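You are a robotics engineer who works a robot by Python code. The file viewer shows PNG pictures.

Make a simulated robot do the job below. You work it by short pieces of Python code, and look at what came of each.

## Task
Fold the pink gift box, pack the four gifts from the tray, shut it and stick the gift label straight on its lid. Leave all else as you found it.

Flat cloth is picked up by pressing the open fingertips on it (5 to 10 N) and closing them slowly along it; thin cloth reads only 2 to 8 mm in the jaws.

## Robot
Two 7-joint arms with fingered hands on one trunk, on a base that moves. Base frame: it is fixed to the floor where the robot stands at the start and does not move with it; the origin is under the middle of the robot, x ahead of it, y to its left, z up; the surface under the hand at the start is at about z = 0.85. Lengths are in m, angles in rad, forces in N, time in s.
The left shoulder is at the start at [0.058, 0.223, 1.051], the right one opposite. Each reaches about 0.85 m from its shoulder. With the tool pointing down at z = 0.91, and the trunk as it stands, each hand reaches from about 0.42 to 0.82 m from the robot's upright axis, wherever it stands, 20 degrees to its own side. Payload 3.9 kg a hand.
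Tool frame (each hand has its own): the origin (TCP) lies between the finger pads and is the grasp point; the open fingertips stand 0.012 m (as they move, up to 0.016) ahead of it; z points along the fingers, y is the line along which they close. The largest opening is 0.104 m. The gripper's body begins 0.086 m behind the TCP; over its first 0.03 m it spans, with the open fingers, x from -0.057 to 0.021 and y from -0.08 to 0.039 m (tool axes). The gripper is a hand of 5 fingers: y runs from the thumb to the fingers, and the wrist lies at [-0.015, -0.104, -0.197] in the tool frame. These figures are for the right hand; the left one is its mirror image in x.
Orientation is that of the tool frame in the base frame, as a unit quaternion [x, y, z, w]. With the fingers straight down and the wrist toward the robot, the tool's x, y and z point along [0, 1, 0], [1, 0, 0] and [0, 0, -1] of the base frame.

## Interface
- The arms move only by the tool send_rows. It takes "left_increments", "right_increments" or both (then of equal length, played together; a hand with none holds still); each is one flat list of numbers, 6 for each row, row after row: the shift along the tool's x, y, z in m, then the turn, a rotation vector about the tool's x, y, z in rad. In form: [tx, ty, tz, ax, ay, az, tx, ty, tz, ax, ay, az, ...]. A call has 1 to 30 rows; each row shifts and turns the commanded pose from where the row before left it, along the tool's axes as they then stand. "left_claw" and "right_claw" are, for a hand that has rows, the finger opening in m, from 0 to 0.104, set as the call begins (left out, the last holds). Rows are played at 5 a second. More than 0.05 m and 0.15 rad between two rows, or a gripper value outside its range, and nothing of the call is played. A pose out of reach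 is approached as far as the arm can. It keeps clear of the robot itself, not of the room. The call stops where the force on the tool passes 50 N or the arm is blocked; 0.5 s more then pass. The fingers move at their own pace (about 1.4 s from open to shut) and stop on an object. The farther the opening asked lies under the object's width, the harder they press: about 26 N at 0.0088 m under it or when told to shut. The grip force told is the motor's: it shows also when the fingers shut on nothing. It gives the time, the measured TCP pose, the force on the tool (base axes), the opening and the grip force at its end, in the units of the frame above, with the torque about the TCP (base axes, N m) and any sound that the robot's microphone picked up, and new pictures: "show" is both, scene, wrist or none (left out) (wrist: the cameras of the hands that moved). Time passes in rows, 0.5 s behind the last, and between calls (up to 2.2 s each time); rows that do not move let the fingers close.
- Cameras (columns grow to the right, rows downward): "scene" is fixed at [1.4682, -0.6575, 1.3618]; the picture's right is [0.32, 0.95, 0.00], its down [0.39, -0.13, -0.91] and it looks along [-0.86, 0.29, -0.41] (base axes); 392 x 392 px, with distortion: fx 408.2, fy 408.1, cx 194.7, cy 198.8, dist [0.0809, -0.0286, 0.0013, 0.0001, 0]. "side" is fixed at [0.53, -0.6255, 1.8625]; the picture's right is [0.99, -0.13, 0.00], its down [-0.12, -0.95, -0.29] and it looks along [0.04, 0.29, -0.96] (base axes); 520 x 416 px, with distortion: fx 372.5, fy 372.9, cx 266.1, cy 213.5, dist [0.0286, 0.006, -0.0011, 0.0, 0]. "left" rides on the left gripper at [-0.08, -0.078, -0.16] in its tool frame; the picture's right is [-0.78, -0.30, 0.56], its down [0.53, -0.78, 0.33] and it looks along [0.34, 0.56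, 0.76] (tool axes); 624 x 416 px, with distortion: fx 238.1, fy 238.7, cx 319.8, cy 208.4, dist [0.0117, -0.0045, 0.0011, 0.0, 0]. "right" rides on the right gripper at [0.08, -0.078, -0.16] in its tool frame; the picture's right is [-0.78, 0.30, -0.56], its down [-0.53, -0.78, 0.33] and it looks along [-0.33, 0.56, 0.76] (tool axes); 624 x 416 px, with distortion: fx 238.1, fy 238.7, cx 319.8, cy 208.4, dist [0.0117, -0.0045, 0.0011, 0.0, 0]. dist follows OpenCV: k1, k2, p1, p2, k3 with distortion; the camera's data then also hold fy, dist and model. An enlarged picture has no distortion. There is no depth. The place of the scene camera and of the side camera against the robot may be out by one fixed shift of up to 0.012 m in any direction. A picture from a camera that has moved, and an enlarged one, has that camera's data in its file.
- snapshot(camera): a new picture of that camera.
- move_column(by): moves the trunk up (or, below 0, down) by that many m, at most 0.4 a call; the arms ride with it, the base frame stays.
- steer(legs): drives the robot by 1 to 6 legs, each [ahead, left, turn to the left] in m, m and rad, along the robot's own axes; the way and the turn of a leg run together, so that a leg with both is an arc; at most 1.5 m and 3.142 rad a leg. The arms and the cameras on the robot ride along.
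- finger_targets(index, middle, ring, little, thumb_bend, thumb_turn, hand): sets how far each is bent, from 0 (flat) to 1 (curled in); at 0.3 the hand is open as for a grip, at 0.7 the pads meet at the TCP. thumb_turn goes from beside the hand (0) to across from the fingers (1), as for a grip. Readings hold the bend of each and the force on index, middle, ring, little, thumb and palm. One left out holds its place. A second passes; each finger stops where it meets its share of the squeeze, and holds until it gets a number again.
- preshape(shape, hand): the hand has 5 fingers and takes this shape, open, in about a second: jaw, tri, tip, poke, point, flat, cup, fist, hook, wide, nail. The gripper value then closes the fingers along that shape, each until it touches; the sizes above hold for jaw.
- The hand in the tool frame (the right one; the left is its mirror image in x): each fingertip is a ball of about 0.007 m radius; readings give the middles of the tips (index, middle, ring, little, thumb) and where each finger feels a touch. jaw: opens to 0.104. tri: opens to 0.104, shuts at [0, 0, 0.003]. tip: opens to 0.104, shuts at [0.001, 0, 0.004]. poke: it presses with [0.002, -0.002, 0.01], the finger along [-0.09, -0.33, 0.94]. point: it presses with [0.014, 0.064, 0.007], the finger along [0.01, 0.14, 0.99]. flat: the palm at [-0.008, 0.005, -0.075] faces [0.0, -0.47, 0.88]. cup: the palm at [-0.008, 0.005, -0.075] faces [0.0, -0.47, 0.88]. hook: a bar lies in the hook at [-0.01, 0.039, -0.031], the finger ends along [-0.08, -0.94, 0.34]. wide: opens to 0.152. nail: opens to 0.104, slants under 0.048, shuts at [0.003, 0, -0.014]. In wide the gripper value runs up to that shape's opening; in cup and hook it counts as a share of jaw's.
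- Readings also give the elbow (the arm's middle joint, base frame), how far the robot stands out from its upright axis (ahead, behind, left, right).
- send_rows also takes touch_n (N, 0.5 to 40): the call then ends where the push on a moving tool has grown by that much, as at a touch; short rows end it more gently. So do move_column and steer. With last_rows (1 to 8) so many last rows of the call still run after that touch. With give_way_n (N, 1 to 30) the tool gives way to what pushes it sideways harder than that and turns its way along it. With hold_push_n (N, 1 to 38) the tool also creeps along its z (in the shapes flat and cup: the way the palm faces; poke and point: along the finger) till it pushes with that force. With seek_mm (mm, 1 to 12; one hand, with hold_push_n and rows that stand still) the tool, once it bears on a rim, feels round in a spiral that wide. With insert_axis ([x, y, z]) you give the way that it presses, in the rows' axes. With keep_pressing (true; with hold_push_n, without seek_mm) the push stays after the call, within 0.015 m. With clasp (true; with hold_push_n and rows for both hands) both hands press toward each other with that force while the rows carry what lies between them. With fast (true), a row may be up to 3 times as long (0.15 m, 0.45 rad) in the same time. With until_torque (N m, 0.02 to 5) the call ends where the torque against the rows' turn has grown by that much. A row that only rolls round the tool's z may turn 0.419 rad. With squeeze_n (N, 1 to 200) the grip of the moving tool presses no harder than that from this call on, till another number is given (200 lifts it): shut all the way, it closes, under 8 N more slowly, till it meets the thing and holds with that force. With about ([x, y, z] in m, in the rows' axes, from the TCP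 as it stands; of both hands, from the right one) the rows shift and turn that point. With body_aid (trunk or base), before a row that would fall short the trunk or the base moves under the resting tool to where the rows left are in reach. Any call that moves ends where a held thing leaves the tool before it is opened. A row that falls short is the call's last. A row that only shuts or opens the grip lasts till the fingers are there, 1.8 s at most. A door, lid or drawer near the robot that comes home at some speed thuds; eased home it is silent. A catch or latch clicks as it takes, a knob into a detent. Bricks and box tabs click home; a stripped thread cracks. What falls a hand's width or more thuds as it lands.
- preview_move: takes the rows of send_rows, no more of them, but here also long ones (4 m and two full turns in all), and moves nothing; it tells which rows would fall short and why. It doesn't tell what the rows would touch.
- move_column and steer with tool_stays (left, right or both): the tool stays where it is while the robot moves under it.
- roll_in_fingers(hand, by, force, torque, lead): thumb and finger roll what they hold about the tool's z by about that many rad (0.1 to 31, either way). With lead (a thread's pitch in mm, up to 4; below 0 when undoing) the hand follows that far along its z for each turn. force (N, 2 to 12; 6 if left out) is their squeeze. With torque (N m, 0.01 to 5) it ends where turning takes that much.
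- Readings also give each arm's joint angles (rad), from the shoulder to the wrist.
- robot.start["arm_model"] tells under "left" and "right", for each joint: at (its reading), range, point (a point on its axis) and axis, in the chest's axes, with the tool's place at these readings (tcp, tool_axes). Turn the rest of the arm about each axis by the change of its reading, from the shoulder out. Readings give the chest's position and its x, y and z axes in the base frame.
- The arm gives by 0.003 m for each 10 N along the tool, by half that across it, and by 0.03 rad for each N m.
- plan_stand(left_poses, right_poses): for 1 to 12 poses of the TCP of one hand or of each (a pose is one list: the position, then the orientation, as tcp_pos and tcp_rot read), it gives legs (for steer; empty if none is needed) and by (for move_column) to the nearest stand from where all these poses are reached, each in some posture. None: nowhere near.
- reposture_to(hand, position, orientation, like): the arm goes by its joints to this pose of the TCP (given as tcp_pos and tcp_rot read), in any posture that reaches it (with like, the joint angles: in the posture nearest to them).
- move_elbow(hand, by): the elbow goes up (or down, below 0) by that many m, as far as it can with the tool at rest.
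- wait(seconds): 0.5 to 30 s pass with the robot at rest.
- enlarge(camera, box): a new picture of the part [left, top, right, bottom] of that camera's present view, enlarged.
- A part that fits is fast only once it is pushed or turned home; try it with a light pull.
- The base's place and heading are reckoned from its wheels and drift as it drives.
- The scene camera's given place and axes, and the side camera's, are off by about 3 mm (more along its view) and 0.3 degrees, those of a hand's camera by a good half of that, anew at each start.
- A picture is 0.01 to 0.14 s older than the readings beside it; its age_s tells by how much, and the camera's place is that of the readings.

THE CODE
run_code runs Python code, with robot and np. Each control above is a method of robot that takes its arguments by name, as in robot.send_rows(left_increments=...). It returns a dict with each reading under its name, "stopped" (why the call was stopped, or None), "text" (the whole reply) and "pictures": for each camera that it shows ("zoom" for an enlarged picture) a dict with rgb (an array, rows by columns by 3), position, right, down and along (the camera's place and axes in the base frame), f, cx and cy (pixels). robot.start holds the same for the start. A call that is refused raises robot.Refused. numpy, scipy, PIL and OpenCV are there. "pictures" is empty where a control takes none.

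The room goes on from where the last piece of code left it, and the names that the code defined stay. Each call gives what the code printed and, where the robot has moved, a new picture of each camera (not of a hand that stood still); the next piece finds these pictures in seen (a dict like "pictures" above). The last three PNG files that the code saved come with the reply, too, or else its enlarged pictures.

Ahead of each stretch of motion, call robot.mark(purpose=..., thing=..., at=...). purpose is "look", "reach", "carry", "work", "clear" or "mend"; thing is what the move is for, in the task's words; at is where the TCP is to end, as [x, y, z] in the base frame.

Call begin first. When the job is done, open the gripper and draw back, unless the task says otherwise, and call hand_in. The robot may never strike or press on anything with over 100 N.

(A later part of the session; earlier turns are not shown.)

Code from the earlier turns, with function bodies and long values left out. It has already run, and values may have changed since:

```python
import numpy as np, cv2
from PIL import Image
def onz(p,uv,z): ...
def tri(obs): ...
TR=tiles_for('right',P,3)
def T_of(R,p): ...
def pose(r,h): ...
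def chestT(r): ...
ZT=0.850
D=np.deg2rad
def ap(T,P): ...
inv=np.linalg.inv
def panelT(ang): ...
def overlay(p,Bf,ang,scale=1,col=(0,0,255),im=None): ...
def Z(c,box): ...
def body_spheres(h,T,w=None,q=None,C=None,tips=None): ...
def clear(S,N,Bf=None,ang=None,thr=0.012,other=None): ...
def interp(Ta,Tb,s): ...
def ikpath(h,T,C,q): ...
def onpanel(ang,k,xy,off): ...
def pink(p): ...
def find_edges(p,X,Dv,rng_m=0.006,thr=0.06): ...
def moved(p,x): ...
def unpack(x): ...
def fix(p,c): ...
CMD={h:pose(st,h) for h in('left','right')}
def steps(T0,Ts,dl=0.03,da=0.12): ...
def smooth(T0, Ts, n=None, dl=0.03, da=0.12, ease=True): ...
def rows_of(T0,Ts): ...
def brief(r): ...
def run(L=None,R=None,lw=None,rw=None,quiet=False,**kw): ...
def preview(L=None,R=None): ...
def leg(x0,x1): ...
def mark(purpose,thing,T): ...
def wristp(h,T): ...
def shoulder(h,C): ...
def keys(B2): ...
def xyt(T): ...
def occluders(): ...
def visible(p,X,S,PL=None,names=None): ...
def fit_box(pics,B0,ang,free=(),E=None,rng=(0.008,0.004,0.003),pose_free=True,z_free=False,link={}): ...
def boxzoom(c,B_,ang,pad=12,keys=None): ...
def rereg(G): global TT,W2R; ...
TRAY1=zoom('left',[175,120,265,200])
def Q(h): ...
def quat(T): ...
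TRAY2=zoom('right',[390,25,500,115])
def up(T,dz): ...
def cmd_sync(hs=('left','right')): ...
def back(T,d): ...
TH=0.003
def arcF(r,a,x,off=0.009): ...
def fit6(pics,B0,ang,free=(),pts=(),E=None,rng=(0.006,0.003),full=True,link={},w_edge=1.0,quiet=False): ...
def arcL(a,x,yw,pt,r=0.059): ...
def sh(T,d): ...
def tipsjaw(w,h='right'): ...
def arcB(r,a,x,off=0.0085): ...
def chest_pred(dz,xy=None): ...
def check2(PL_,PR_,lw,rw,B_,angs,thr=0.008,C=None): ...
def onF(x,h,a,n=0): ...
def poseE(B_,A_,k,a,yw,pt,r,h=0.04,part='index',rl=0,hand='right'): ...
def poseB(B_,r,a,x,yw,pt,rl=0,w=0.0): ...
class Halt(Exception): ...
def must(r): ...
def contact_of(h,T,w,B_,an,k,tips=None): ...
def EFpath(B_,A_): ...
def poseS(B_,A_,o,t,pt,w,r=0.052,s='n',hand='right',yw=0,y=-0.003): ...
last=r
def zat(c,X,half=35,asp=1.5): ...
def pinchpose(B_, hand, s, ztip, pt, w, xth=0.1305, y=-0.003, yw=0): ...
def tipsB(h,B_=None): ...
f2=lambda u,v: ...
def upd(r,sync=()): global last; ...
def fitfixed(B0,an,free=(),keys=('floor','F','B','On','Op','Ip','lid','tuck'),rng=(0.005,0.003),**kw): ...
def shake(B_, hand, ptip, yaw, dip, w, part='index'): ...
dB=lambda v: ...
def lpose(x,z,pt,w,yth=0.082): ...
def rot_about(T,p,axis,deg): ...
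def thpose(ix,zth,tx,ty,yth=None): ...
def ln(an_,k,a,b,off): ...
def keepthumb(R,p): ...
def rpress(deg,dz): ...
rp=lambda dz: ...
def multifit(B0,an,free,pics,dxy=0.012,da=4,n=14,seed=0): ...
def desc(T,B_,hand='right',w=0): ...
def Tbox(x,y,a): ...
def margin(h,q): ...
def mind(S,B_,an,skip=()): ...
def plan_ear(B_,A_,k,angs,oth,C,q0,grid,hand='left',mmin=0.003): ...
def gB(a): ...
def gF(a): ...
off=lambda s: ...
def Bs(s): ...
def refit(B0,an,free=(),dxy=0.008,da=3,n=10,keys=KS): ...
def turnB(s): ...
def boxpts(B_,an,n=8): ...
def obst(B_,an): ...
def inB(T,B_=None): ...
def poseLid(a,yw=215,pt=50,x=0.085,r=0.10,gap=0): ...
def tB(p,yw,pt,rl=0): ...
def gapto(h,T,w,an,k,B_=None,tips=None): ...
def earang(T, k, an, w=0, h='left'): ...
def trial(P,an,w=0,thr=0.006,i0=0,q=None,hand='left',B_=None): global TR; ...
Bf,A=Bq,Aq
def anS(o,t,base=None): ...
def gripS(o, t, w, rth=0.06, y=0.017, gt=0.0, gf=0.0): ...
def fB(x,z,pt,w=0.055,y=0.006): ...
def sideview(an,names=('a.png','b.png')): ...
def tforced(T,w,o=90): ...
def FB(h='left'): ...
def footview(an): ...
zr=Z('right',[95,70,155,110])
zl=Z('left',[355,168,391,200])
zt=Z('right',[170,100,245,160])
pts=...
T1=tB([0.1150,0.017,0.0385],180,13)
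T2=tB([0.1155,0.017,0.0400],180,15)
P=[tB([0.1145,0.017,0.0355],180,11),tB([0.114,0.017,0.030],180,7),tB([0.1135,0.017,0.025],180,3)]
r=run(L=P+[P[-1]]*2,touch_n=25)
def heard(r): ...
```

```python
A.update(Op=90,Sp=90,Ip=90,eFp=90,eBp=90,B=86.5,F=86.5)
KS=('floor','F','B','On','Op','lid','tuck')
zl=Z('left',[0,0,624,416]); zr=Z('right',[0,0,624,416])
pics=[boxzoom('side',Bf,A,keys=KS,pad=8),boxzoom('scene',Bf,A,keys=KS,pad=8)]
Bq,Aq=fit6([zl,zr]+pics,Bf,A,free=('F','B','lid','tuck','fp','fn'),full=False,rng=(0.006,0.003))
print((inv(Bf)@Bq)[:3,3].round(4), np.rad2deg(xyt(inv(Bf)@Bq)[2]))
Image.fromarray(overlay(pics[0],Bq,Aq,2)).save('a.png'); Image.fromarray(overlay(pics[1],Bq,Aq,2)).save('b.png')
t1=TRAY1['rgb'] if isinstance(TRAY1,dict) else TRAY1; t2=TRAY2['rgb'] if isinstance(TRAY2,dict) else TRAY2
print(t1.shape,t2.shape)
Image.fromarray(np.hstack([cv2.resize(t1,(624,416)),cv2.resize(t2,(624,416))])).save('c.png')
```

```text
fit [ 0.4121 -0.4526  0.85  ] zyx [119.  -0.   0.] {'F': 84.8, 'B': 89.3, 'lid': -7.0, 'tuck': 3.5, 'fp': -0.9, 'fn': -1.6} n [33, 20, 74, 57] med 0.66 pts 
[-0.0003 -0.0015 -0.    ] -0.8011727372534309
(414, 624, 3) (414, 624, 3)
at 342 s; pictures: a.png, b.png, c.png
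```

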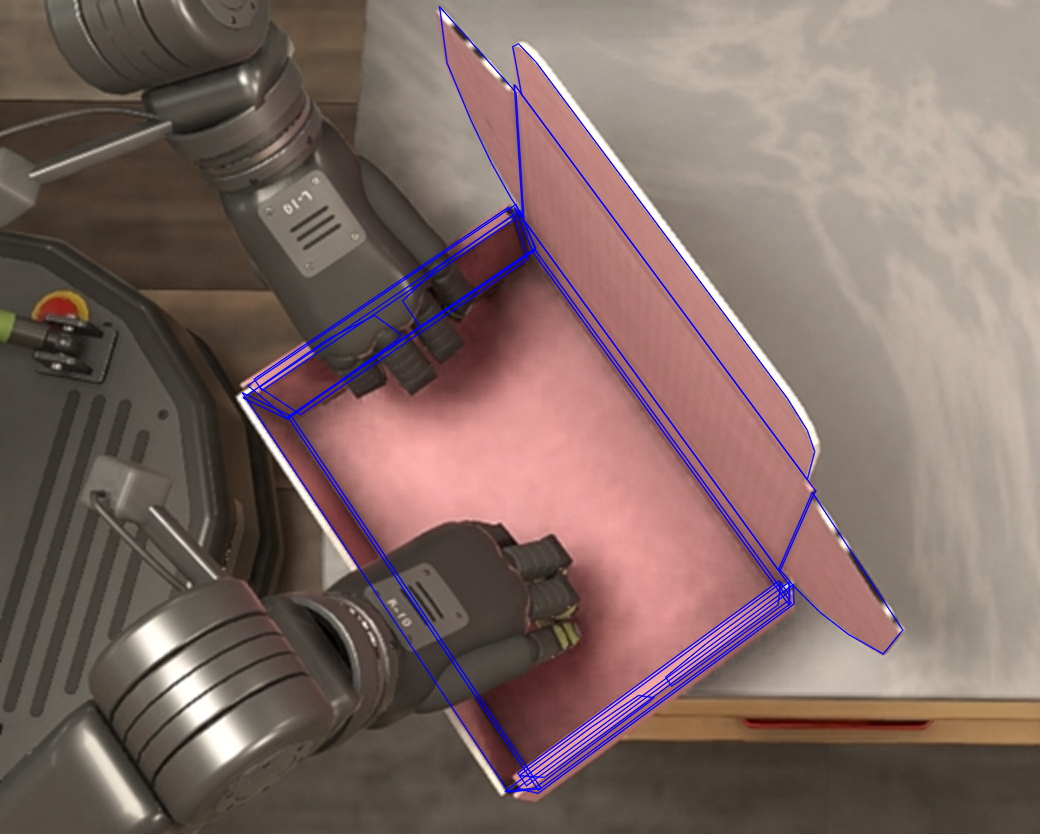

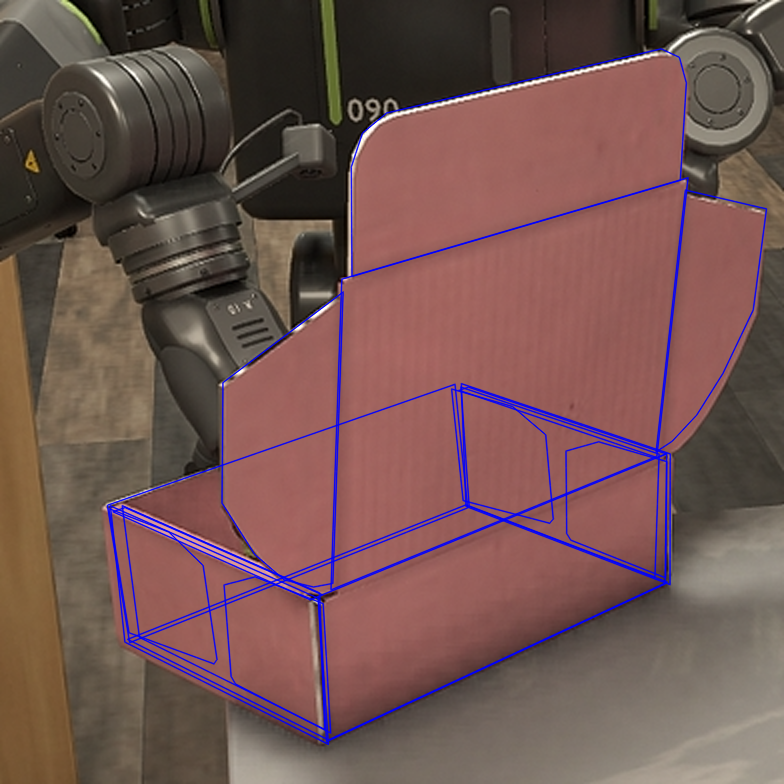

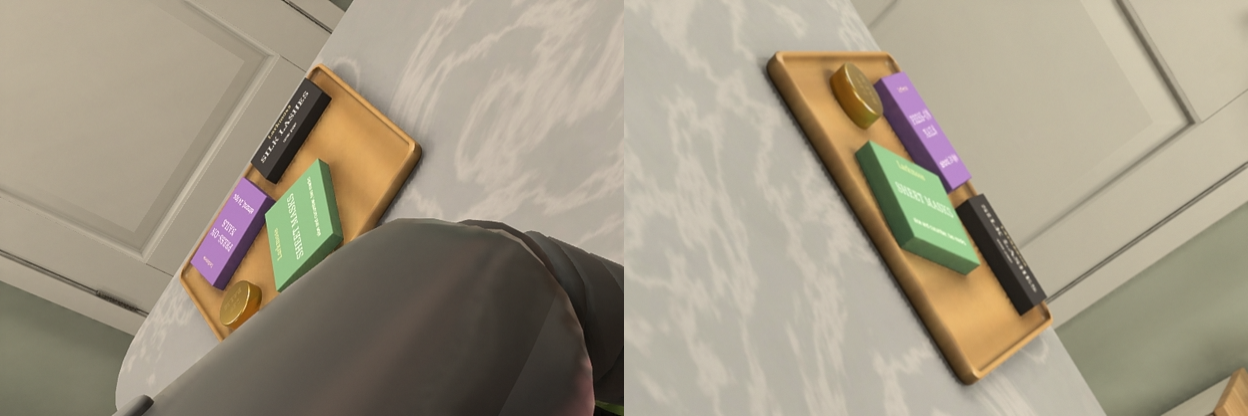

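```python
Bf=Bq; A.update(F=86,B=88.5,lid=-6,tuck=2,fp=0,fn=0)
C=chestT(last); oth=body_spheres('right',pose(last,'right'),None,Q('right'),C,tips=last['right_fingertips'])
def RS(yaw,dip,rho,hand='left'):
    z=np.array([np.cos(D(yaw))*np.cos(D(dip)),np.sin(D(yaw))*np.cos(D(dip)),-np.sin(D(dip))]); s=1 if hand=='right' else -1
    y0=s*np.array([np.sin(D(yaw)),-np.cos(D(yaw)),0]); y1=np.cross(z,y0); y1*=np.sign(y1[2])
    y=np.cos(D(rho))*y0+np.sin(D(rho))*y1; return np.c_[np.cross(y,z),y,z]
def hR(B_,hand,part,p,R,w):
    t=tipsjaw(w,hand)[{'index':0,'middle':1,'ring':2,'little':3,'thumb':4}[part]] if part!='tcp' else np.zeros(3)
    return B_@T_of(R,np.array(p,float)-R@t)
def poseT(t,r,yaw,dip,rho,w,x=0.078,an0=None):
    an=dict(A if an0 is None else an0,tuck=t)
    T=hR(Bf,'left','index',onpanel(an,'tuck',(x,-0.303-r),-TH-0.007),RS(yaw,dip,rho),w)
    return T,an
def gaps(T,w,an,ks,h='left'): return {k:'%s %.0f'%(gapto(h,T,w,an,k)[1],gapto(h,T,w,an,k)[0]*1000) for k in ks}
w=0.025
for yaw,dip in((180,0),(190,10),(195,15)):
    print(yaw,dip); q=Q('left')
    for t,r_,rho in((2,0.028,58),(45,0.033,100),(90,0.040,130),(115,0.046,138),(140,0.052,145)):
        T,an=poseT(t,r_,yaw,dip,rho,w); q,e,er=ikpath('left',T,C,q); S_=body_spheres('left',T,w,q,C)
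        print('  ',t,gaps(T,w,an,('tuck','lid','fp')),clear(*S_,None,None,0.01,oth),'ik %.0f/%.0f'%(e*1000,np.rad2deg(er)),q.round(1))
```

```text
180 0
   2 {'tuck': 'indexTip 0', 'lid': 'thumb -6', 'fp': 'thumb -8'} [] ik 0/0 [ 0.6  0.5 -0.3  1.8 -0.3 -0.1  1.6]
   45 {'tuck': 'thumb -2', 'lid': 'thumb -10', 'fp': 'thumb -12'} ['wrist-disp 11'] ik 0/0 [ 0.7  0.5 -0.3  1.6 -0.6  0.5  1.3]
   90 {'tuck': 'indexTip -0', 'lid': 'thumb -5', 'fp': 'thumb -13'} ['fore-disp 21'] ik 0/0 [ 0.8  0.5 -0.3  1.5 -0.7  0.8  1. ]
   115 {'tuck': 'indexTip -0', 'lid': 'thumb -3', 'fp': 'thumb -12'} ['fore-disp 16'] ik 0/0 [ 0.8  0.5 -0.3  1.5 -0.7  0.9  0.9]
   140 {'tuck': 'indexTip -0', 'lid': 'thumb -10', 'fp': 'thumb -14'} ['fore-disp 6'] ik 0/0 [ 0.8  0.5 -0.3  1.5 -0.8  1.   0.8]
190 10
   2 {'tuck': 'index -2', 'lid': 'thumbTip -4', 'fp': 'thumb 1'} [] ik 0/0 [ 0.9  0.8 -0.8  2.  -0.6 -0.6  2.1]
   45 {'tuck': 'thumb -4', 'lid': 'thumbTip -8', 'fp': 'thumb -3'} [] ik 0/0 [ 0.8  0.7 -0.5  1.8 -1.1  0.1  1.9]
   90 {'tuck': 'indexTip -0', 'lid': 'thumbTip -1', 'fp': 'thumb 1'} [] ik 0/0 [ 0.8  0.6 -0.3  1.8 -1.1  0.6  1.5]
   115 {'tuck': 'indexTip -0', 'lid': 'thumbTip 1', 'fp': 'thumb 3'} [] ik 0/0 [ 0.8  0.6 -0.3  1.8 -1.1  0.7  1.4]
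   140 {'tuck': 'indexTip -0', 'lid': 'thumbTip -6', 'fp': 'thumb -5'} [] ik 0/0 [ 0.8  0.6 -0.3  1.7 -1.1  0.8  1.2]
195 15
   2 {'tuck': 'index -4', 'lid': 'thumbTip -3', 'fp': 'thumb 5'} [] ik 0/0 [ 1.2  0.9 -1.   2.1 -0.4 -0.9  2. ]
   45 {'tuck': 'thumb -2', 'lid': 'thumbTip -6', 'fp': 'thumb -3'} [] ik 0/0 [ 1.1  1.  -0.9  1.9 -0.8 -0.3  1.9]
   90 {'tuck': 'indexTip -0', 'lid': 'thumbTip 1', 'fp': 'thumb 3'} [] ik 0/0 [ 1.   0.9 -0.6  1.9 -1.1  0.3  1.7]
   115 {'tuck': 'indexTip -0', 'lid': 'thumbTip 3', 'fp': 'thumb 5'} [] ik 0/0 [ 0.9  0.8 -0.6  1.8 -1.1  0.4  1.5]
   140 {'tuck': 'indexTip -0', 'lid': 'thumbTip -5', 'fp': 'thumb -3'} [] ik 0/0 [ 0.9  0.8 -0.5  1.8 -1.1  0.5  1.4]
at 342 s; pictures: none, as the robot has not moved
```

```python
from scipy.optimize import brentq
yaw,dip,w=193,12,0.025
TK=[]
for t,r_ in((2,0.028),(25,0.030),(48,0.033),(70,0.036),(92,0.040),(116,0.046),(140,0.052)):
    f=lambda rho: ap(inv(Bf@panelT(A)['lid']),ap(poseT(t,r_,yaw,dip,rho,w)[0],tipsjaw(w,'left')[4]))[2]-0.0075-(0.002 if t>100 else 0)
    rho=brentq(f,20,175); T,an=poseT(t,r_,yaw,dip,rho,w); TK.append((T,an,rho))
    print(t,round(rho),gaps(T,w,an,('tuck','lid','fp')),ap(inv(Bf)@T,tipsjaw(w,'left')[[0,4]]).round(3).tolist())
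# entry: slide in from the side with the jaw across the tuck
Tin=poseT(2,0.020,yaw,dip,28,w)[0]; Tin[:3,3]+=dB([0,-0.008,0.004]); print(gaps(Tin,w,TK[0][1],('tuck','lid','fp')),ap(inv(Bf)@Tin,tipsjaw(w,'left')[[0,4]]).round(3).tolist())
for dx in(0.02,0.04,0.06):
    T=Tin.copy(); T[:3,3]+=dB([dx,0,0.15*dx]); print(dx,gaps(T,w,TK[0][1],('tuck','lid','fp')))
```

```text
2 52 {'tuck': 'index -2', 'lid': 'thumbTip 0', 'fp': 'thumb 7'} [[0.078, -0.11, 0.253], [0.082, -0.089, 0.219]]
25 71 {'tuck': 'index -0', 'lid': 'thumbTip 0', 'fp': 'thumb 5'} [[0.078, -0.098, 0.257], [0.085, -0.089, 0.218]]
48 92 {'tuck': 'indexTip -0', 'lid': 'thumbTip 0', 'fp': 'thumb 3'} [[0.078, -0.084, 0.257], [0.089, -0.089, 0.218]]
70 111 {'tuck': 'indexTip -0', 'lid': 'thumbTip 0', 'fp': 'thumb 2'} [[0.078, -0.071, 0.25], [0.091, -0.089, 0.216]]
92 130 {'tuck': 'indexTip 0', 'lid': 'thumbTip -0', 'fp': 'thumb 2'} [[0.078, -0.06, 0.238], [0.091, -0.088, 0.212]]
116 138 {'tuck': 'indexTip 0', 'lid': 'thumbTip 2', 'fp': 'thumb 4'} [[0.078, -0.053, 0.219], [0.091, -0.084, 0.198]]
140 125 {'tuck': 'ringTip -3', 'lid': 'littleTip -1', 'fp': 'thumb 4'} [[0.078, -0.055, 0.197], [0.091, -0.08, 0.168]]
{'tuck': 'thumbTip 6', 'lid': 'thumbTip 5', 'fp': 'palm 7'} [[0.078, -0.117, 0.249], [0.077, -0.084, 0.226]]
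0.02 {'tuck': 'thumbTip 6', 'lid': 'thumbTip 6', 'fp': 'thumbTip 11'}
0.04 {'tuck': 'thumbTip 11', 'lid': 'thumbTip 9', 'fp': 'thumbTip 11'}
0.06 {'tuck': 'thumbTip 28', 'lid': 'thumbTip 24', 'fp': 'thumbTip 18'}
at 342 s; pictures: none, as the robot has not moved
```

```python
cmd_sync(('left',))
L0=pose(last,'left'); print(inB(L0),inB(CMD['left']))
Lu=tB([0.1145,0.0165,0.036],180,3); L1=tB([0.1150,0.0165,0.100],180,6)
def tR(p,R): return Bf@T_of(R,np.array(p,float))
Rin=RS(yaw,dip,28); pin=(inv(Bf)@Tin)[:3,3]
Rm=(inv(Bf)@interp(L1,Tin,0.55))[:3,:3]
W=[L1,tR([0.140,0.0,0.20],Rm),tR([0.146,-0.062,0.268],(inv(Bf)@interp(L1,Tin,0.9))[:3,:3]),tR([0.128,pin[1]+0.001,0.260],Rin),tR([0.105,pin[1],pin[2]+0.008],Rin),Tin]
P1=[interp(CMD['left'],Lu,0.6),Lu]+smooth(Lu,W,n=22)
q=trial(P1,A,w=0.025,thr=0.005,i0=3)
P2=smooth(Tin,[t[0] for t in TK[:5]],n=15)
r=preview(L=P1+P2[:6])
q=trial(P2,dict(A,tuck=-90),w=0.025,thr=-0.002,q=q); print(q.round(2))
```

```text
left cmd-meas [ 0.4 -2.2 -9. ]
([0.1142, 0.0183, 0.0341], 'yaw -180', 'pitch 4') ([0.112, 0.019, 0.0251], 'yaw -180', 'pitch 4')
q4max 2.39 []
every row is in reach
q4max 2.07 [(0, ['ringTip-tuck -6'], 0), (1, ['ringTip-tuck -3'], 0), (2, ['littleTip-tuck -3'], 0)]
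[ 0.88  0.77 -0.51  1.82 -1.02  0.37  1.5 ]
at 342 s; pictures: scene, side
```

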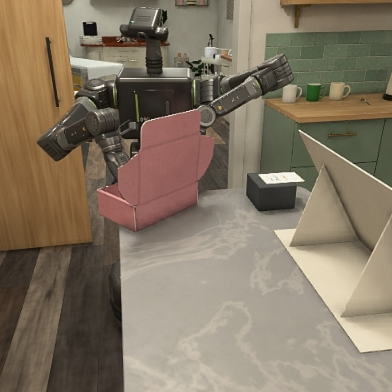

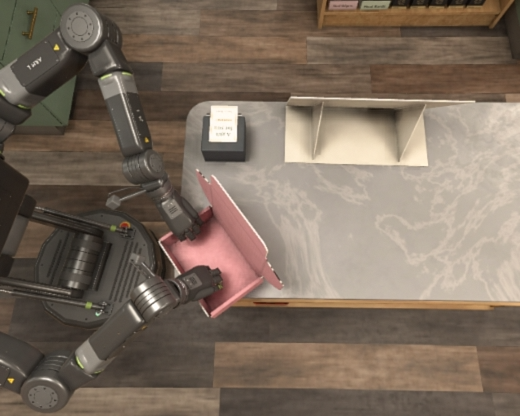

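```python
P1=[interp(CMD['left'],Lu,0.6),Lu]+smooth(Lu,W[:4],n=19)
trial(P1,A,w=0.025,thr=0.005,i0=3)
if not TR:
    mark('reach','pink gift box (tuck of the lid)',Tin)
    r=must(run(L=P1,lw=0.025)); upd(r,())
    print(np.round(tipsB('left'),4))
    zl=Z('left',[160,60,560,330]); pics=[boxzoom('side',Bf,A,keys=KS,pad=8),boxzoom('scene',Bf,A,keys=KS,pad=8)]
    Bq,Aq=fit6([zl]+pics,Bf,A,free=('F','B','lid','tuck'),full=False,rng=(0.006,0.003))
    Image.fromarray(overlay(pics[0],Bq,Aq,2)).save('a.png'); Image.fromarray(overlay(zl,Bq,Aq,2)).save('b.png')
```

```text
q4max 2.39 []
t 346.8 stopped=None
 l p[ 0.4398 -0.2942  1.1078] err 3.6mm/0.9deg F[0.2, -0.9, 0.2] w0.0272 g0.1 ff[0.0, 0.0, 0.0, 0.1, 0.0, 0.0] q[ 1.8  1.  -1.6  2.2 -0.1 -1.3  2.7]
 r p[ 0.3602 -0.5111  0.8766] err 2.2mm/0.4deg F[-1.0, -1.2, 24.1] w0.0898 g0.0 ff[0.1, 23.8, 0.1, 0.0, 0.0, 0.1] q[ 1.3  0.3 -0.9  1.4  1.1 -1.6 -0. ]
   >> left joints allow a turn about the tool's z of: [2.094, -1.571]
[[ 0.1211 -0.1157  0.271 ]
 [ 0.1264 -0.1228  0.2557]
 [ 0.1346 -0.1292  0.2433]
 [ 0.1522 -0.1351  0.2344]
 [ 0.1206 -0.0831  0.2481]]
fit [ 0.413  -0.4529  0.85  ] zyx [118.9   0.    0. ] {'F': 84.1, 'B': 89.0, 'lid': -7.6, 'tuck': 6.9} n [24, 74, 58] med 0.66 pts
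at 347 s; pictures: scene, left, side, a.png, b.png
```

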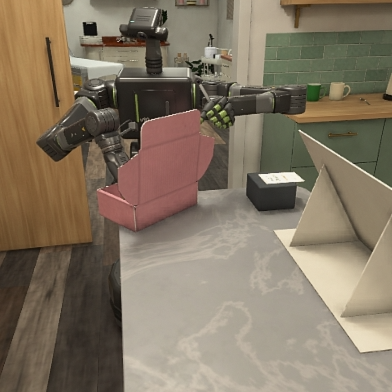

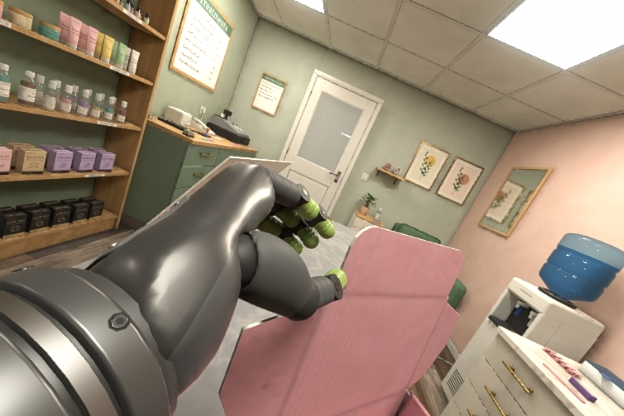

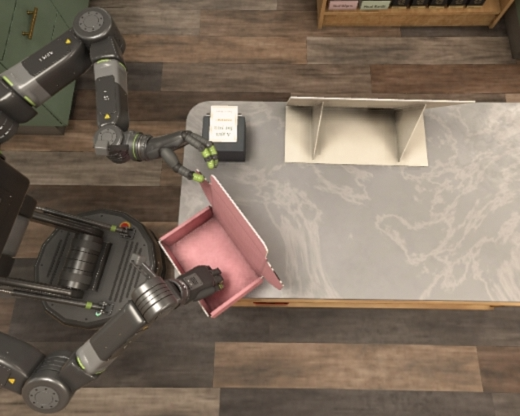

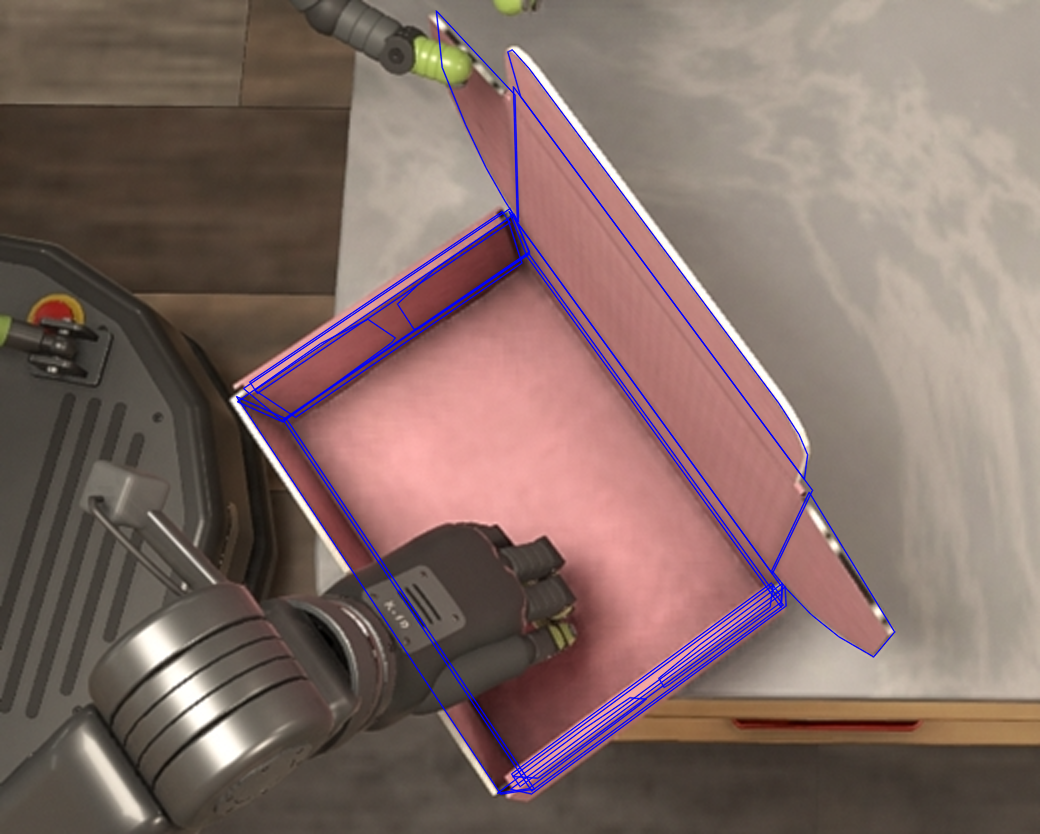

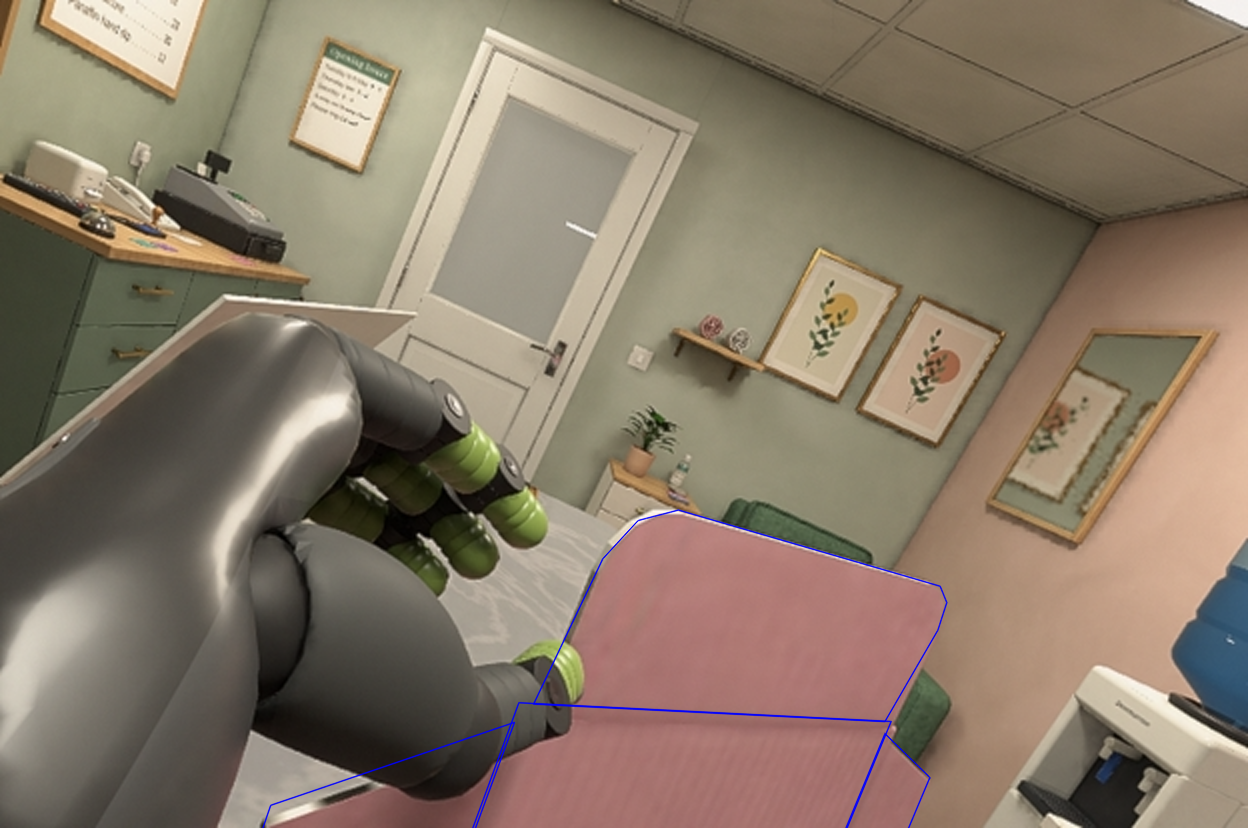

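```python
P2=smooth(CMD['left'],[W[4],Tin]+[t[0] for t in TK[:5]],n=19)
mark('work','pink gift box (crease the tuck)',P2[-1])
r=must(run(L=P2))
print(FB(),np.round(tipsB('left'),4).tolist())
an=TK[4][1]
def views(an,pad=8):
    pics=[boxzoom('side',Bf,an,keys=KS+('fp','fn'),pad=pad),boxzoom('scene',Bf,an,keys=KS+('fp','fn'),pad=pad)]
    Image.fromarray(overlay(pics[0],Bf,an,2)).save('a.png'); Image.fromarray(overlay(pics[1],Bf,an,2)).save('b.png'); return pics
pics=views(an)
```

```text
t 351.0 stopped=None
 l p[ 0.4376 -0.3424  1.0771] err 3.6mm/0.8deg F[-1.8, -2.4, 2.4] w0.0205 g0.3 ff[6.4, 0.1, 0.0, 0.0, 7.8, 0.1] q[ 1.9  1.  -1.9  1.8 -1.8 -0.5  2.8]
 r p[ 0.3599 -0.5118  0.8747] err 0.5mm/0.5deg F[-0.5, -0.9, 23.0] w0.0887 g0.0 ff[1.0, 22.1, 0.1, 0.2, 0.0, 0.0] q[ 1.3  0.3 -0.9  1.4  1.1 -1.6 -0. ]
   >> left joints allow a turn about the tool's z of: [1.222, -3.316]
[-1.2  2.7  2.4] [[0.0744, -0.0615, 0.2369], [0.0756, -0.0754, 0.2457], [0.0806, -0.0899, 0.2533], [0.0926, -0.0972, 0.2683], [0.0854, -0.0793, 0.2111]]
at 351 s; pictures: scene, left, side, a.png, b.png
```

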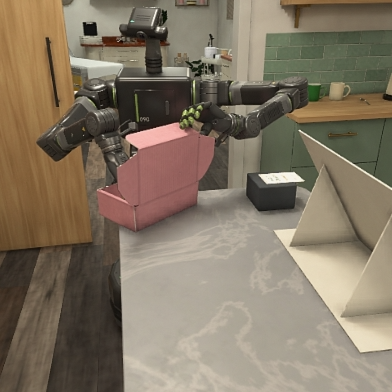

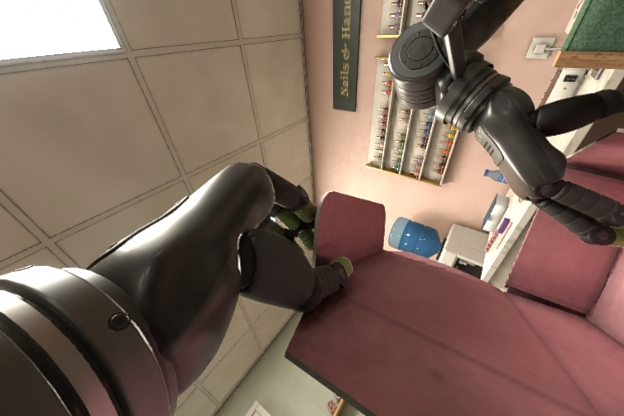

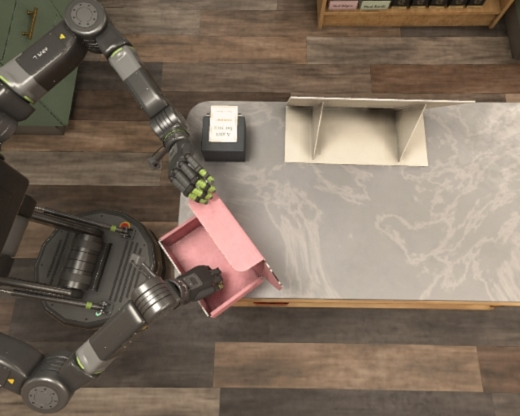

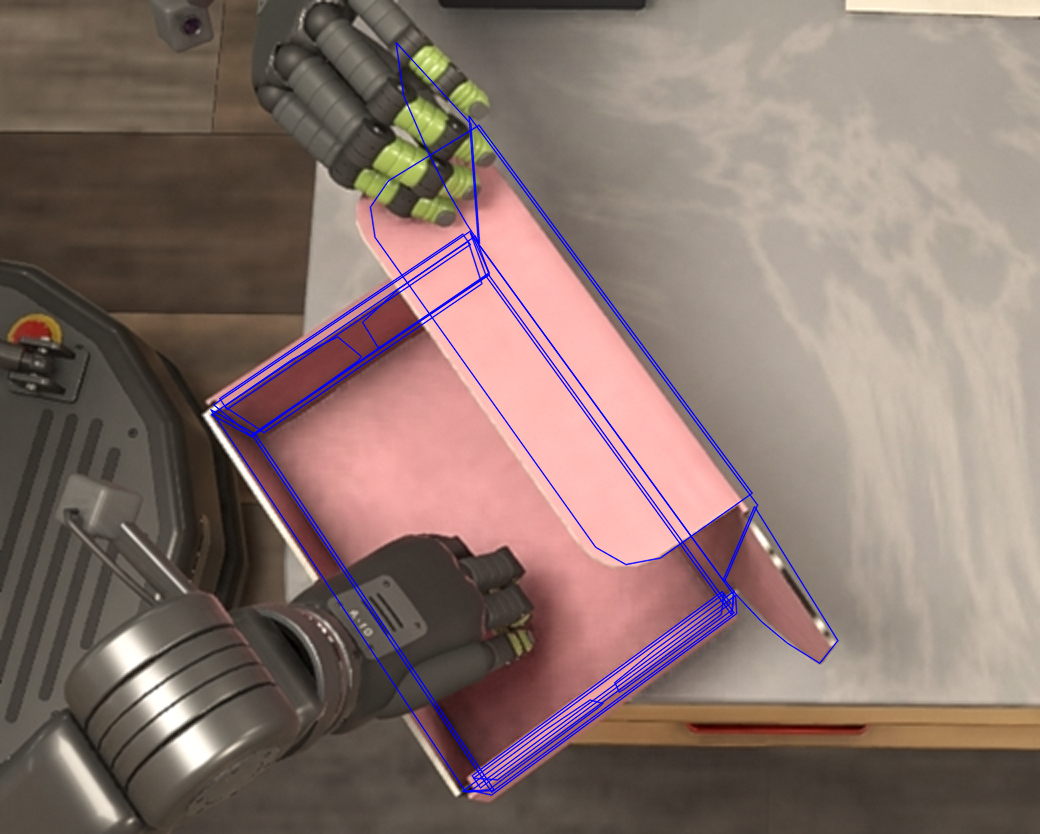

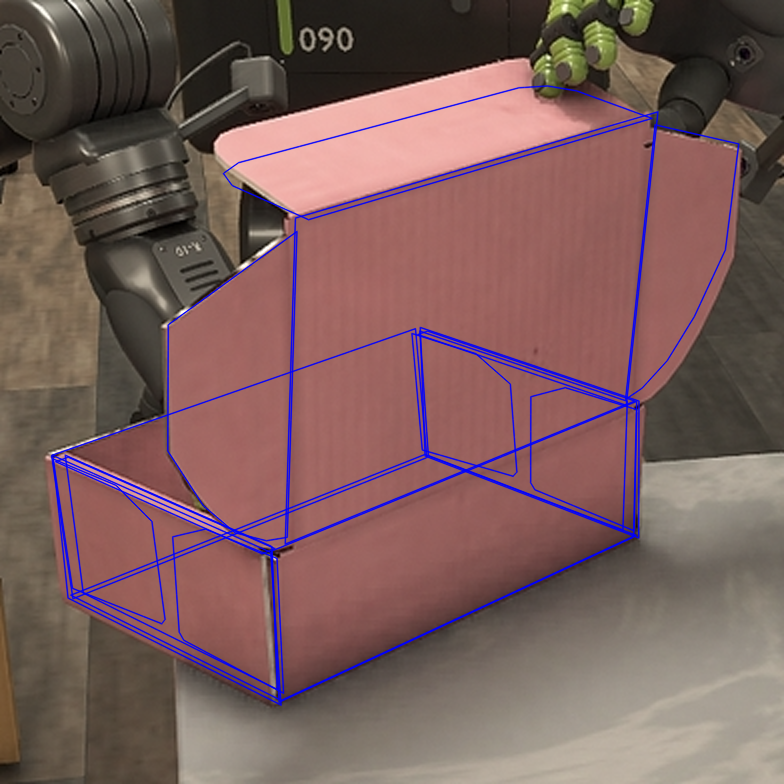

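```python
A['lid']=-4; w=0.018
TK2=[poseT(t,r_,yaw,dip,rho,w,x=0.077) for t,r_,rho in((104,0.044,132),(123,0.049,138),(144,0.054,144))]
for T,an in TK2: print(an['tuck'],gaps(T,w,an,('tuck','lid','fp')),ap(inv(Bf)@T,tipsjaw(w,'left')[[0,4]]).round(3).tolist())
P3=smooth(CMD['left'],[t for t,_ in TK2],n=7)
C=chestT(last); q=trial(P3,dict(A,tuck=-90),w=w,thr=-0.003); print(q.round(2)); r=preview(L=P3)
```

```text
104 {'tuck': 'indexTip -0', 'lid': 'thumbTip 9', 'fp': 'thumb 11'} [[0.077, -0.049, 0.228], [0.088, -0.074, 0.209]]
123 {'tuck': 'indexTip 0', 'lid': 'thumbTip 8', 'fp': 'thumb 10'} [[0.077, -0.046, 0.211], [0.088, -0.073, 0.194]]
144 {'tuck': 'indexTip -0', 'lid': 'thumbTip -0', 'fp': 'thumb 2'} [[0.077, -0.052, 0.192], [0.088, -0.08, 0.178]]
q4max 1.85 []
[ 1.94  0.99 -2.06  1.79 -2.06 -0.57  2.75]
every row is in reach
at 351 s; pictures: scene, side
```

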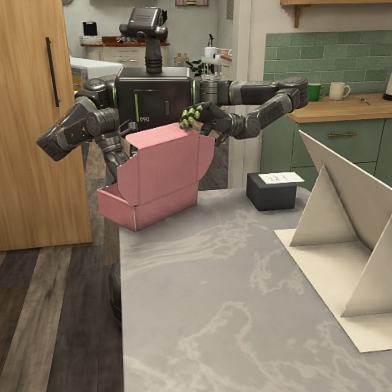

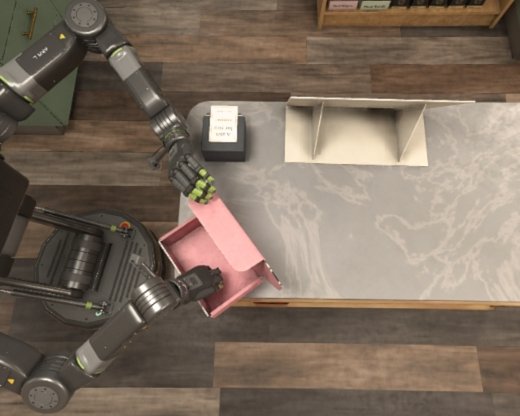

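```python
r=must(run(L=P3,lw=0.018))
print(FB(),np.round(tipsB('left'),4).tolist())
an=TK2[-1][1]
pics=views(an)
zl=Z('left',[260,130,624,416]); Image.fromarray(overlay(zl,Bf,an,2)).save('c.png')
```

```text
t 353.0 stopped=None
 l p[ 0.4318 -0.347   1.0391] err 3.0mm/0.6deg F[0.4, -1.2, 3.7] w0.0207 g9.0 ff[3.3, 0.0, 0.0, 0.0, 0.1, 0.1] q[ 1.9  1.  -2.   1.8 -2.1 -0.5  2.8]
 r p[ 0.3606 -0.5115  0.8758] err 1.4mm/0.3deg F[0.6, -1.9, 24.1] w0.0894 g0.1 ff[0.0, 23.6, 0.0, 0.0, 0.1, 0.0] q[ 1.3  0.3 -0.9  1.4  1.1 -1.6 -0. ]
   >> left joints allow a turn about the tool's z of: [1.047, -3.665]
[-1.2  0.2  3.7] [[0.0734, -0.052, 0.1934], [0.0751, -0.0634, 0.2053], [0.0782, -0.0759, 0.2171], [0.0893, -0.0805, 0.2338], [0.0858, -0.0763, 0.1823]]
at 353 s; pictures: scene, left, side, a.png, b.png, c.png
```

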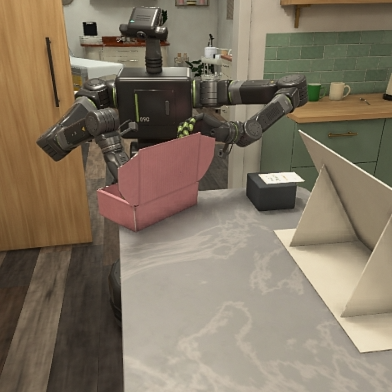

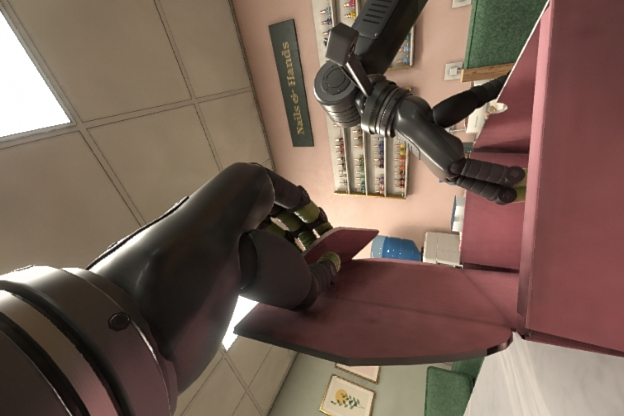

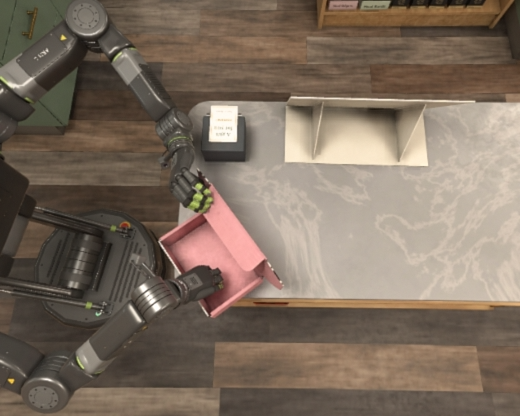

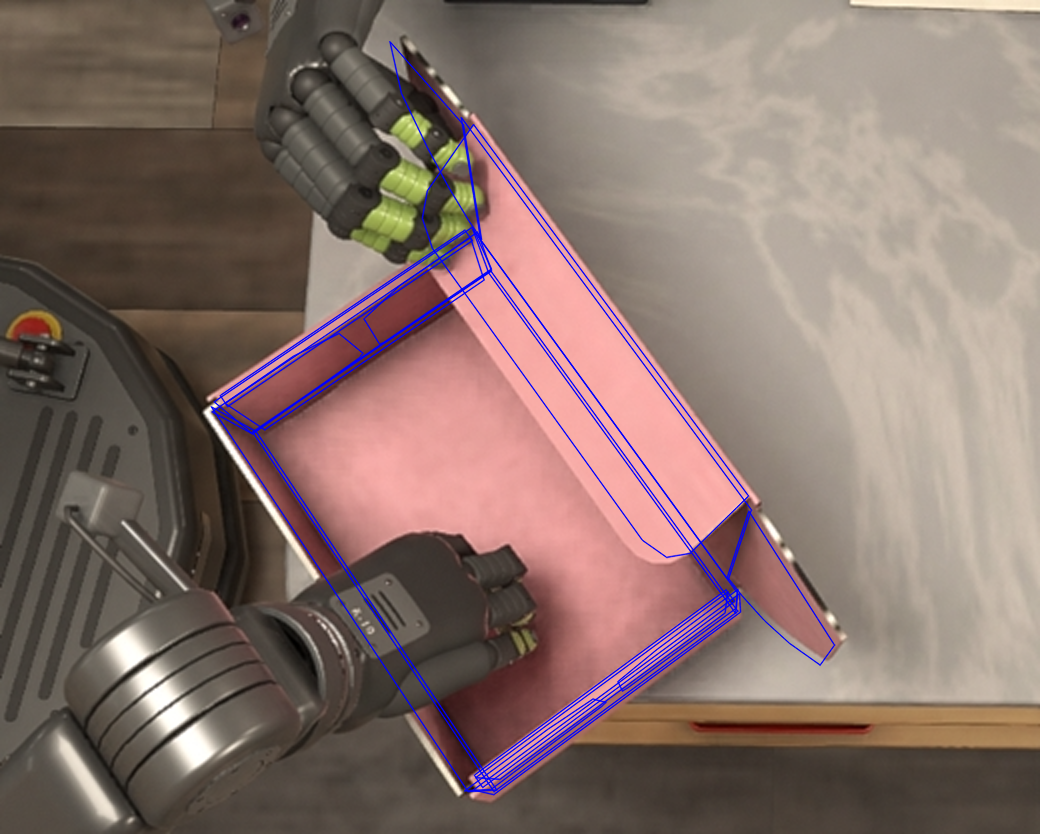

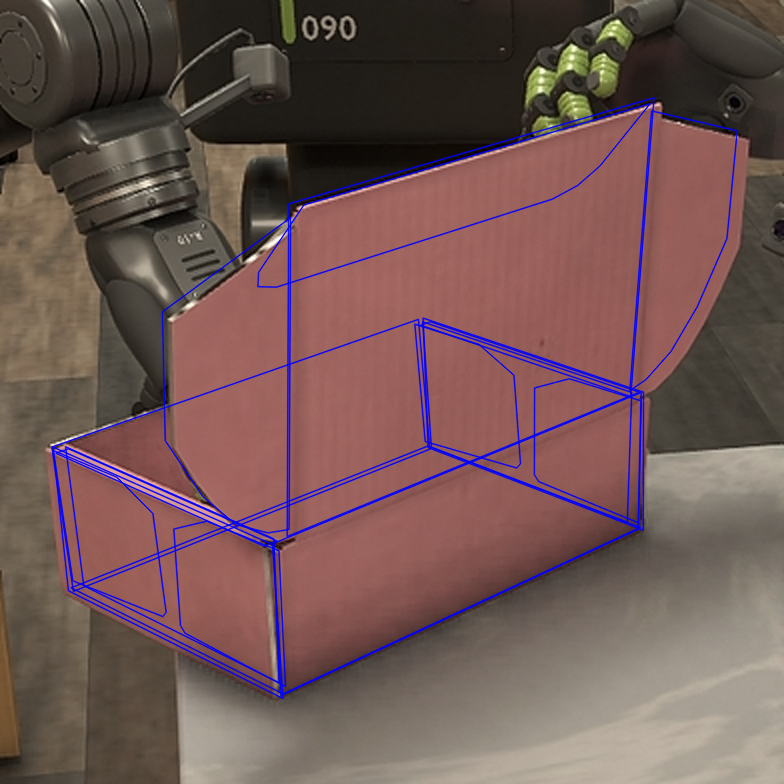

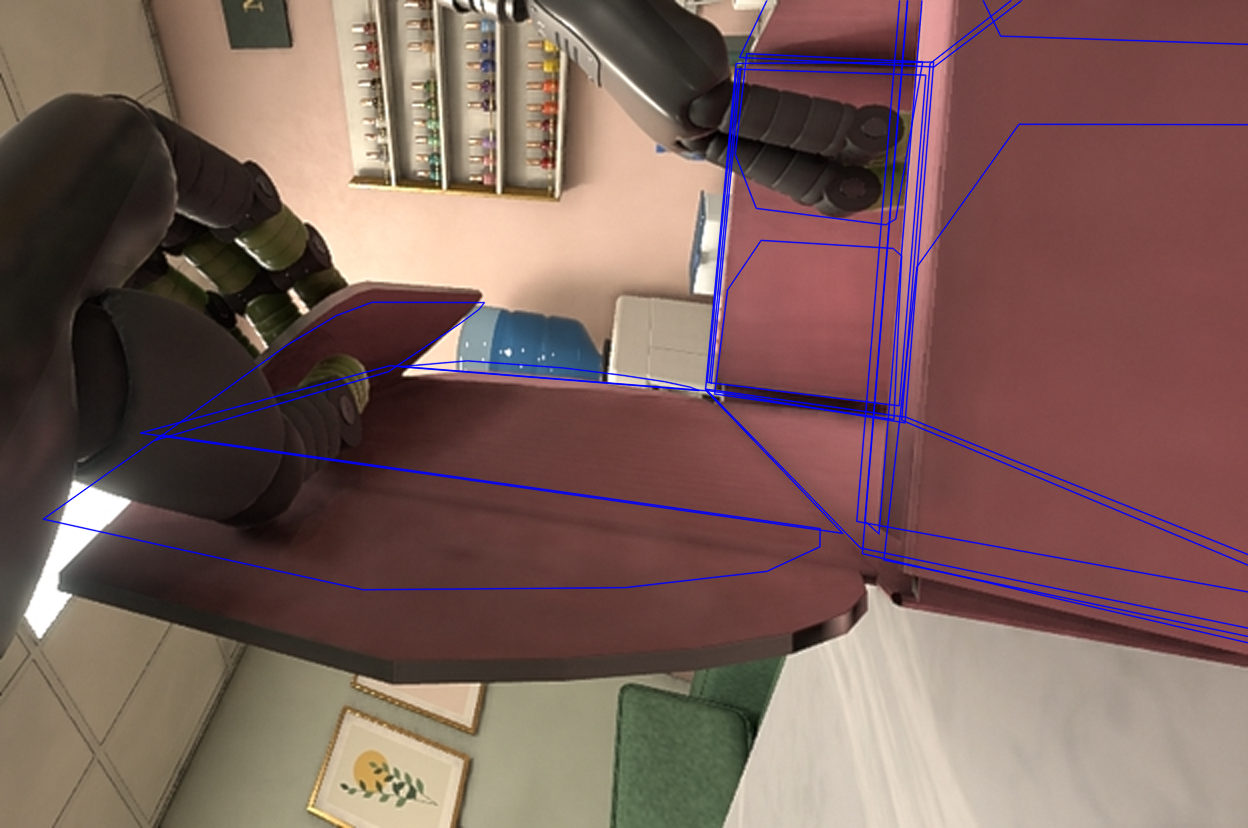

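```python
A.update(lid=-6,tuck=66)
C=chestT(last); oth=body_spheres('right',pose(last,'right'),None,Q('right'),C,tips=last['right_fingertips'])
def poseF(t,w,s=0.088,d=0.048,yaw=185,dip=14,rho=-5,side='p',hand='left',an0=None,R=None,gap=0):
    k='f'+side; sx=1 if side=='p' else -1; an=dict(A if an0 is None else an0,**{k:t})
    R=RS(yaw,dip,rho,hand) if R is None else R
    T=hR(Bf,hand,'thumb',onpanel(an,k,(sx*(0.1076+d),-0.152-s),-TH-0.0075-gap),R,w)
    return T,an
wf=0.048
FP=[poseF(t,wf,d=d_) for t,d_ in((0,0.050),(30,0.050),(60,0.048),(90,0.046),(118,0.046))]
for T,an in FP: print(an['fp'],gaps(T,wf,an,('fp','lid','tuck','Sp')),ap(inv(Bf)@T,tipsjaw(wf,'left')[[0,3,4]]).round(3).tolist())
for t,w_ in((140,0.032),(163,0.017)):
    T,an=poseF(t,w_,d=0.047); print(t,gaps(T,w_,an,('fp','lid','tuck','Sp')),ap(inv(Bf)@T,tipsjaw(w_,'left')[[0,3,4]]).round(3).tolist())
RB=[poseT(t,r_,yaw,dip,rho,0.018,x=x_,an0=dict(A,lid=-6)) for t,r_,rho,x_ in((110,0.052,132,0.077),(80,0.050,116,0.080),(60,0.048,100,0.092))]
for T,an in RB: print(an['tuck'],gaps(T,0.018,dict(an,tuck=max(66,an['tuck'])),('tuck','lid','fp')),ap(inv(Bf)@T,tipsjaw(0.018,'left')[[0,4]]).round(3).tolist())
```

```text
0 {'fp': 'thumb -3', 'lid': 'thumbTip 41', 'tuck': 'thumbTip 75', 'Sp': 'thumbTip 89'} [[0.162, -0.163, 0.163], [0.189, -0.157, 0.119], [0.158, -0.1, 0.162]]
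30 {'fp': 'thumbTip -0', 'lid': 'thumbTip 41', 'tuck': 'thumbTip 75', 'Sp': 'thumbTip 88'} [[0.16, -0.137, 0.166], [0.186, -0.131, 0.122], [0.155, -0.074, 0.166]]
60 {'fp': 'thumbTip -0', 'lid': 'indexTip 35', 'tuck': 'indexTip 64', 'Sp': 'littleTip 72'} [[0.144, -0.117, 0.169], [0.17, -0.111, 0.125], [0.139, -0.054, 0.168]]
90 {'fp': 'thumbTip -0', 'lid': 'indexTip 12', 'tuck': 'indexTip 51', 'Sp': 'littleTip 56'} [[0.121, -0.108, 0.17], [0.147, -0.103, 0.126], [0.117, -0.045, 0.169]]
118 {'fp': 'thumbTip 0', 'lid': 'indexTip 9', 'tuck': 'index 45', 'Sp': 'littleTip 50'} [[0.098, -0.109, 0.17], [0.125, -0.104, 0.126], [0.094, -0.046, 0.169]]
140 {'fp': 'thumbTip 0', 'lid': 'indexTip 1', 'tuck': 'index 39', 'Sp': 'littleTip 47'} [[0.08, -0.101, 0.17], [0.107, -0.096, 0.126], [0.077, -0.054, 0.168]]
163 {'fp': 'thumbTip -0', 'lid': 'indexTip 1', 'tuck': 'index 36', 'Sp': 'little 48'} [[0.066, -0.101, 0.169], [0.093, -0.095, 0.126], [0.065, -0.069, 0.166]]
110 {'tuck': 'indexTip 0', 'lid': 'thumbTip 16', 'fp': 'thumb 17'} [[0.077, -0.046, 0.223], [0.088, -0.071, 0.203]]
80 {'tuck': 'indexTip 0', 'lid': 'thumbTip 18', 'fp': 'thumb 19'} [[0.08, -0.054, 0.249], [0.091, -0.072, 0.223]]
60 {'tuck': 'thumbTip -1', 'lid': 'thumbTip 15', 'fp': 'thumbTip 17'} [[0.092, -0.066, 0.262], [0.102, -0.076, 0.231]]
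at 353 s; pictures: none, as the robot has not moved
```

```python
RB=[poseT(t,r_,yaw,dip,rho,0.018,x=x_,an0=dict(A,lid=-6)) for t,r_,rho,x_ in((110,0.052,134,0.077),(84,0.050,124,0.080),(68,0.048,118,0.092))]
Ex=RB[-1][0].copy(); Ex[:3,3]+=dB([0.036,0.002,0.004])
print([gaps(T,0.018,dict(an,tuck=max(66,an['tuck'])),('tuck','lid','fp')) for T,an in RB],gaps(Ex,0.018,A,('tuck','lid','fp')))
P4=smooth(CMD['left'],[t for t,_ in RB]+[Ex],n=8)
F0=poseF(0,wf,d=0.050,gap=0.010)[0]; f0=(inv(Bf)@F0)[:3,3]
W=[tR([0.178,-0.095,0.243],RS(190,13,72)),tR([0.192,f0[1]+0.002,0.200],RS(187,14,25)),F0]
P5=smooth(Ex,W,n=15)
q=trial(P4,dict(A,tuck=-90),w=0.018,thr=0.0); q=trial(P5,A,w=lambda i:min(wf,0.018+0.015*(i+1)),thr=0.006,q=q)
P6=smooth(F0,[t for t,_ in FP[1:]],n=11)
q=trial(P6,dict(A,fp=170),w=wf,thr=0.004,q=q); print(q.round(2)); r=preview(L=P4+P5+P6[::2])
```

```text
[{'tuck': 'indexTip 0', 'lid': 'thumbTip 15', 'fp': 'thumb 17'}, {'tuck': 'thumb -2', 'lid': 'thumbTip 15', 'fp': 'thumb 17'}, {'tuck': 'thumbTip -5', 'lid': 'thumbTip 11', 'fp': 'thumbTip 13'}] {'tuck': 'indexTip 19', 'lid': 'thumbTip 29', 'fp': 'thumbTip 22'}
q4max 2.01 []
q4max 2.26 []
q4max 2.30 []
[ 0.76  0.43 -0.49  2.18 -0.01 -1.38  2.13]
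every row is in reach
at 353 s; pictures: scene, side
```

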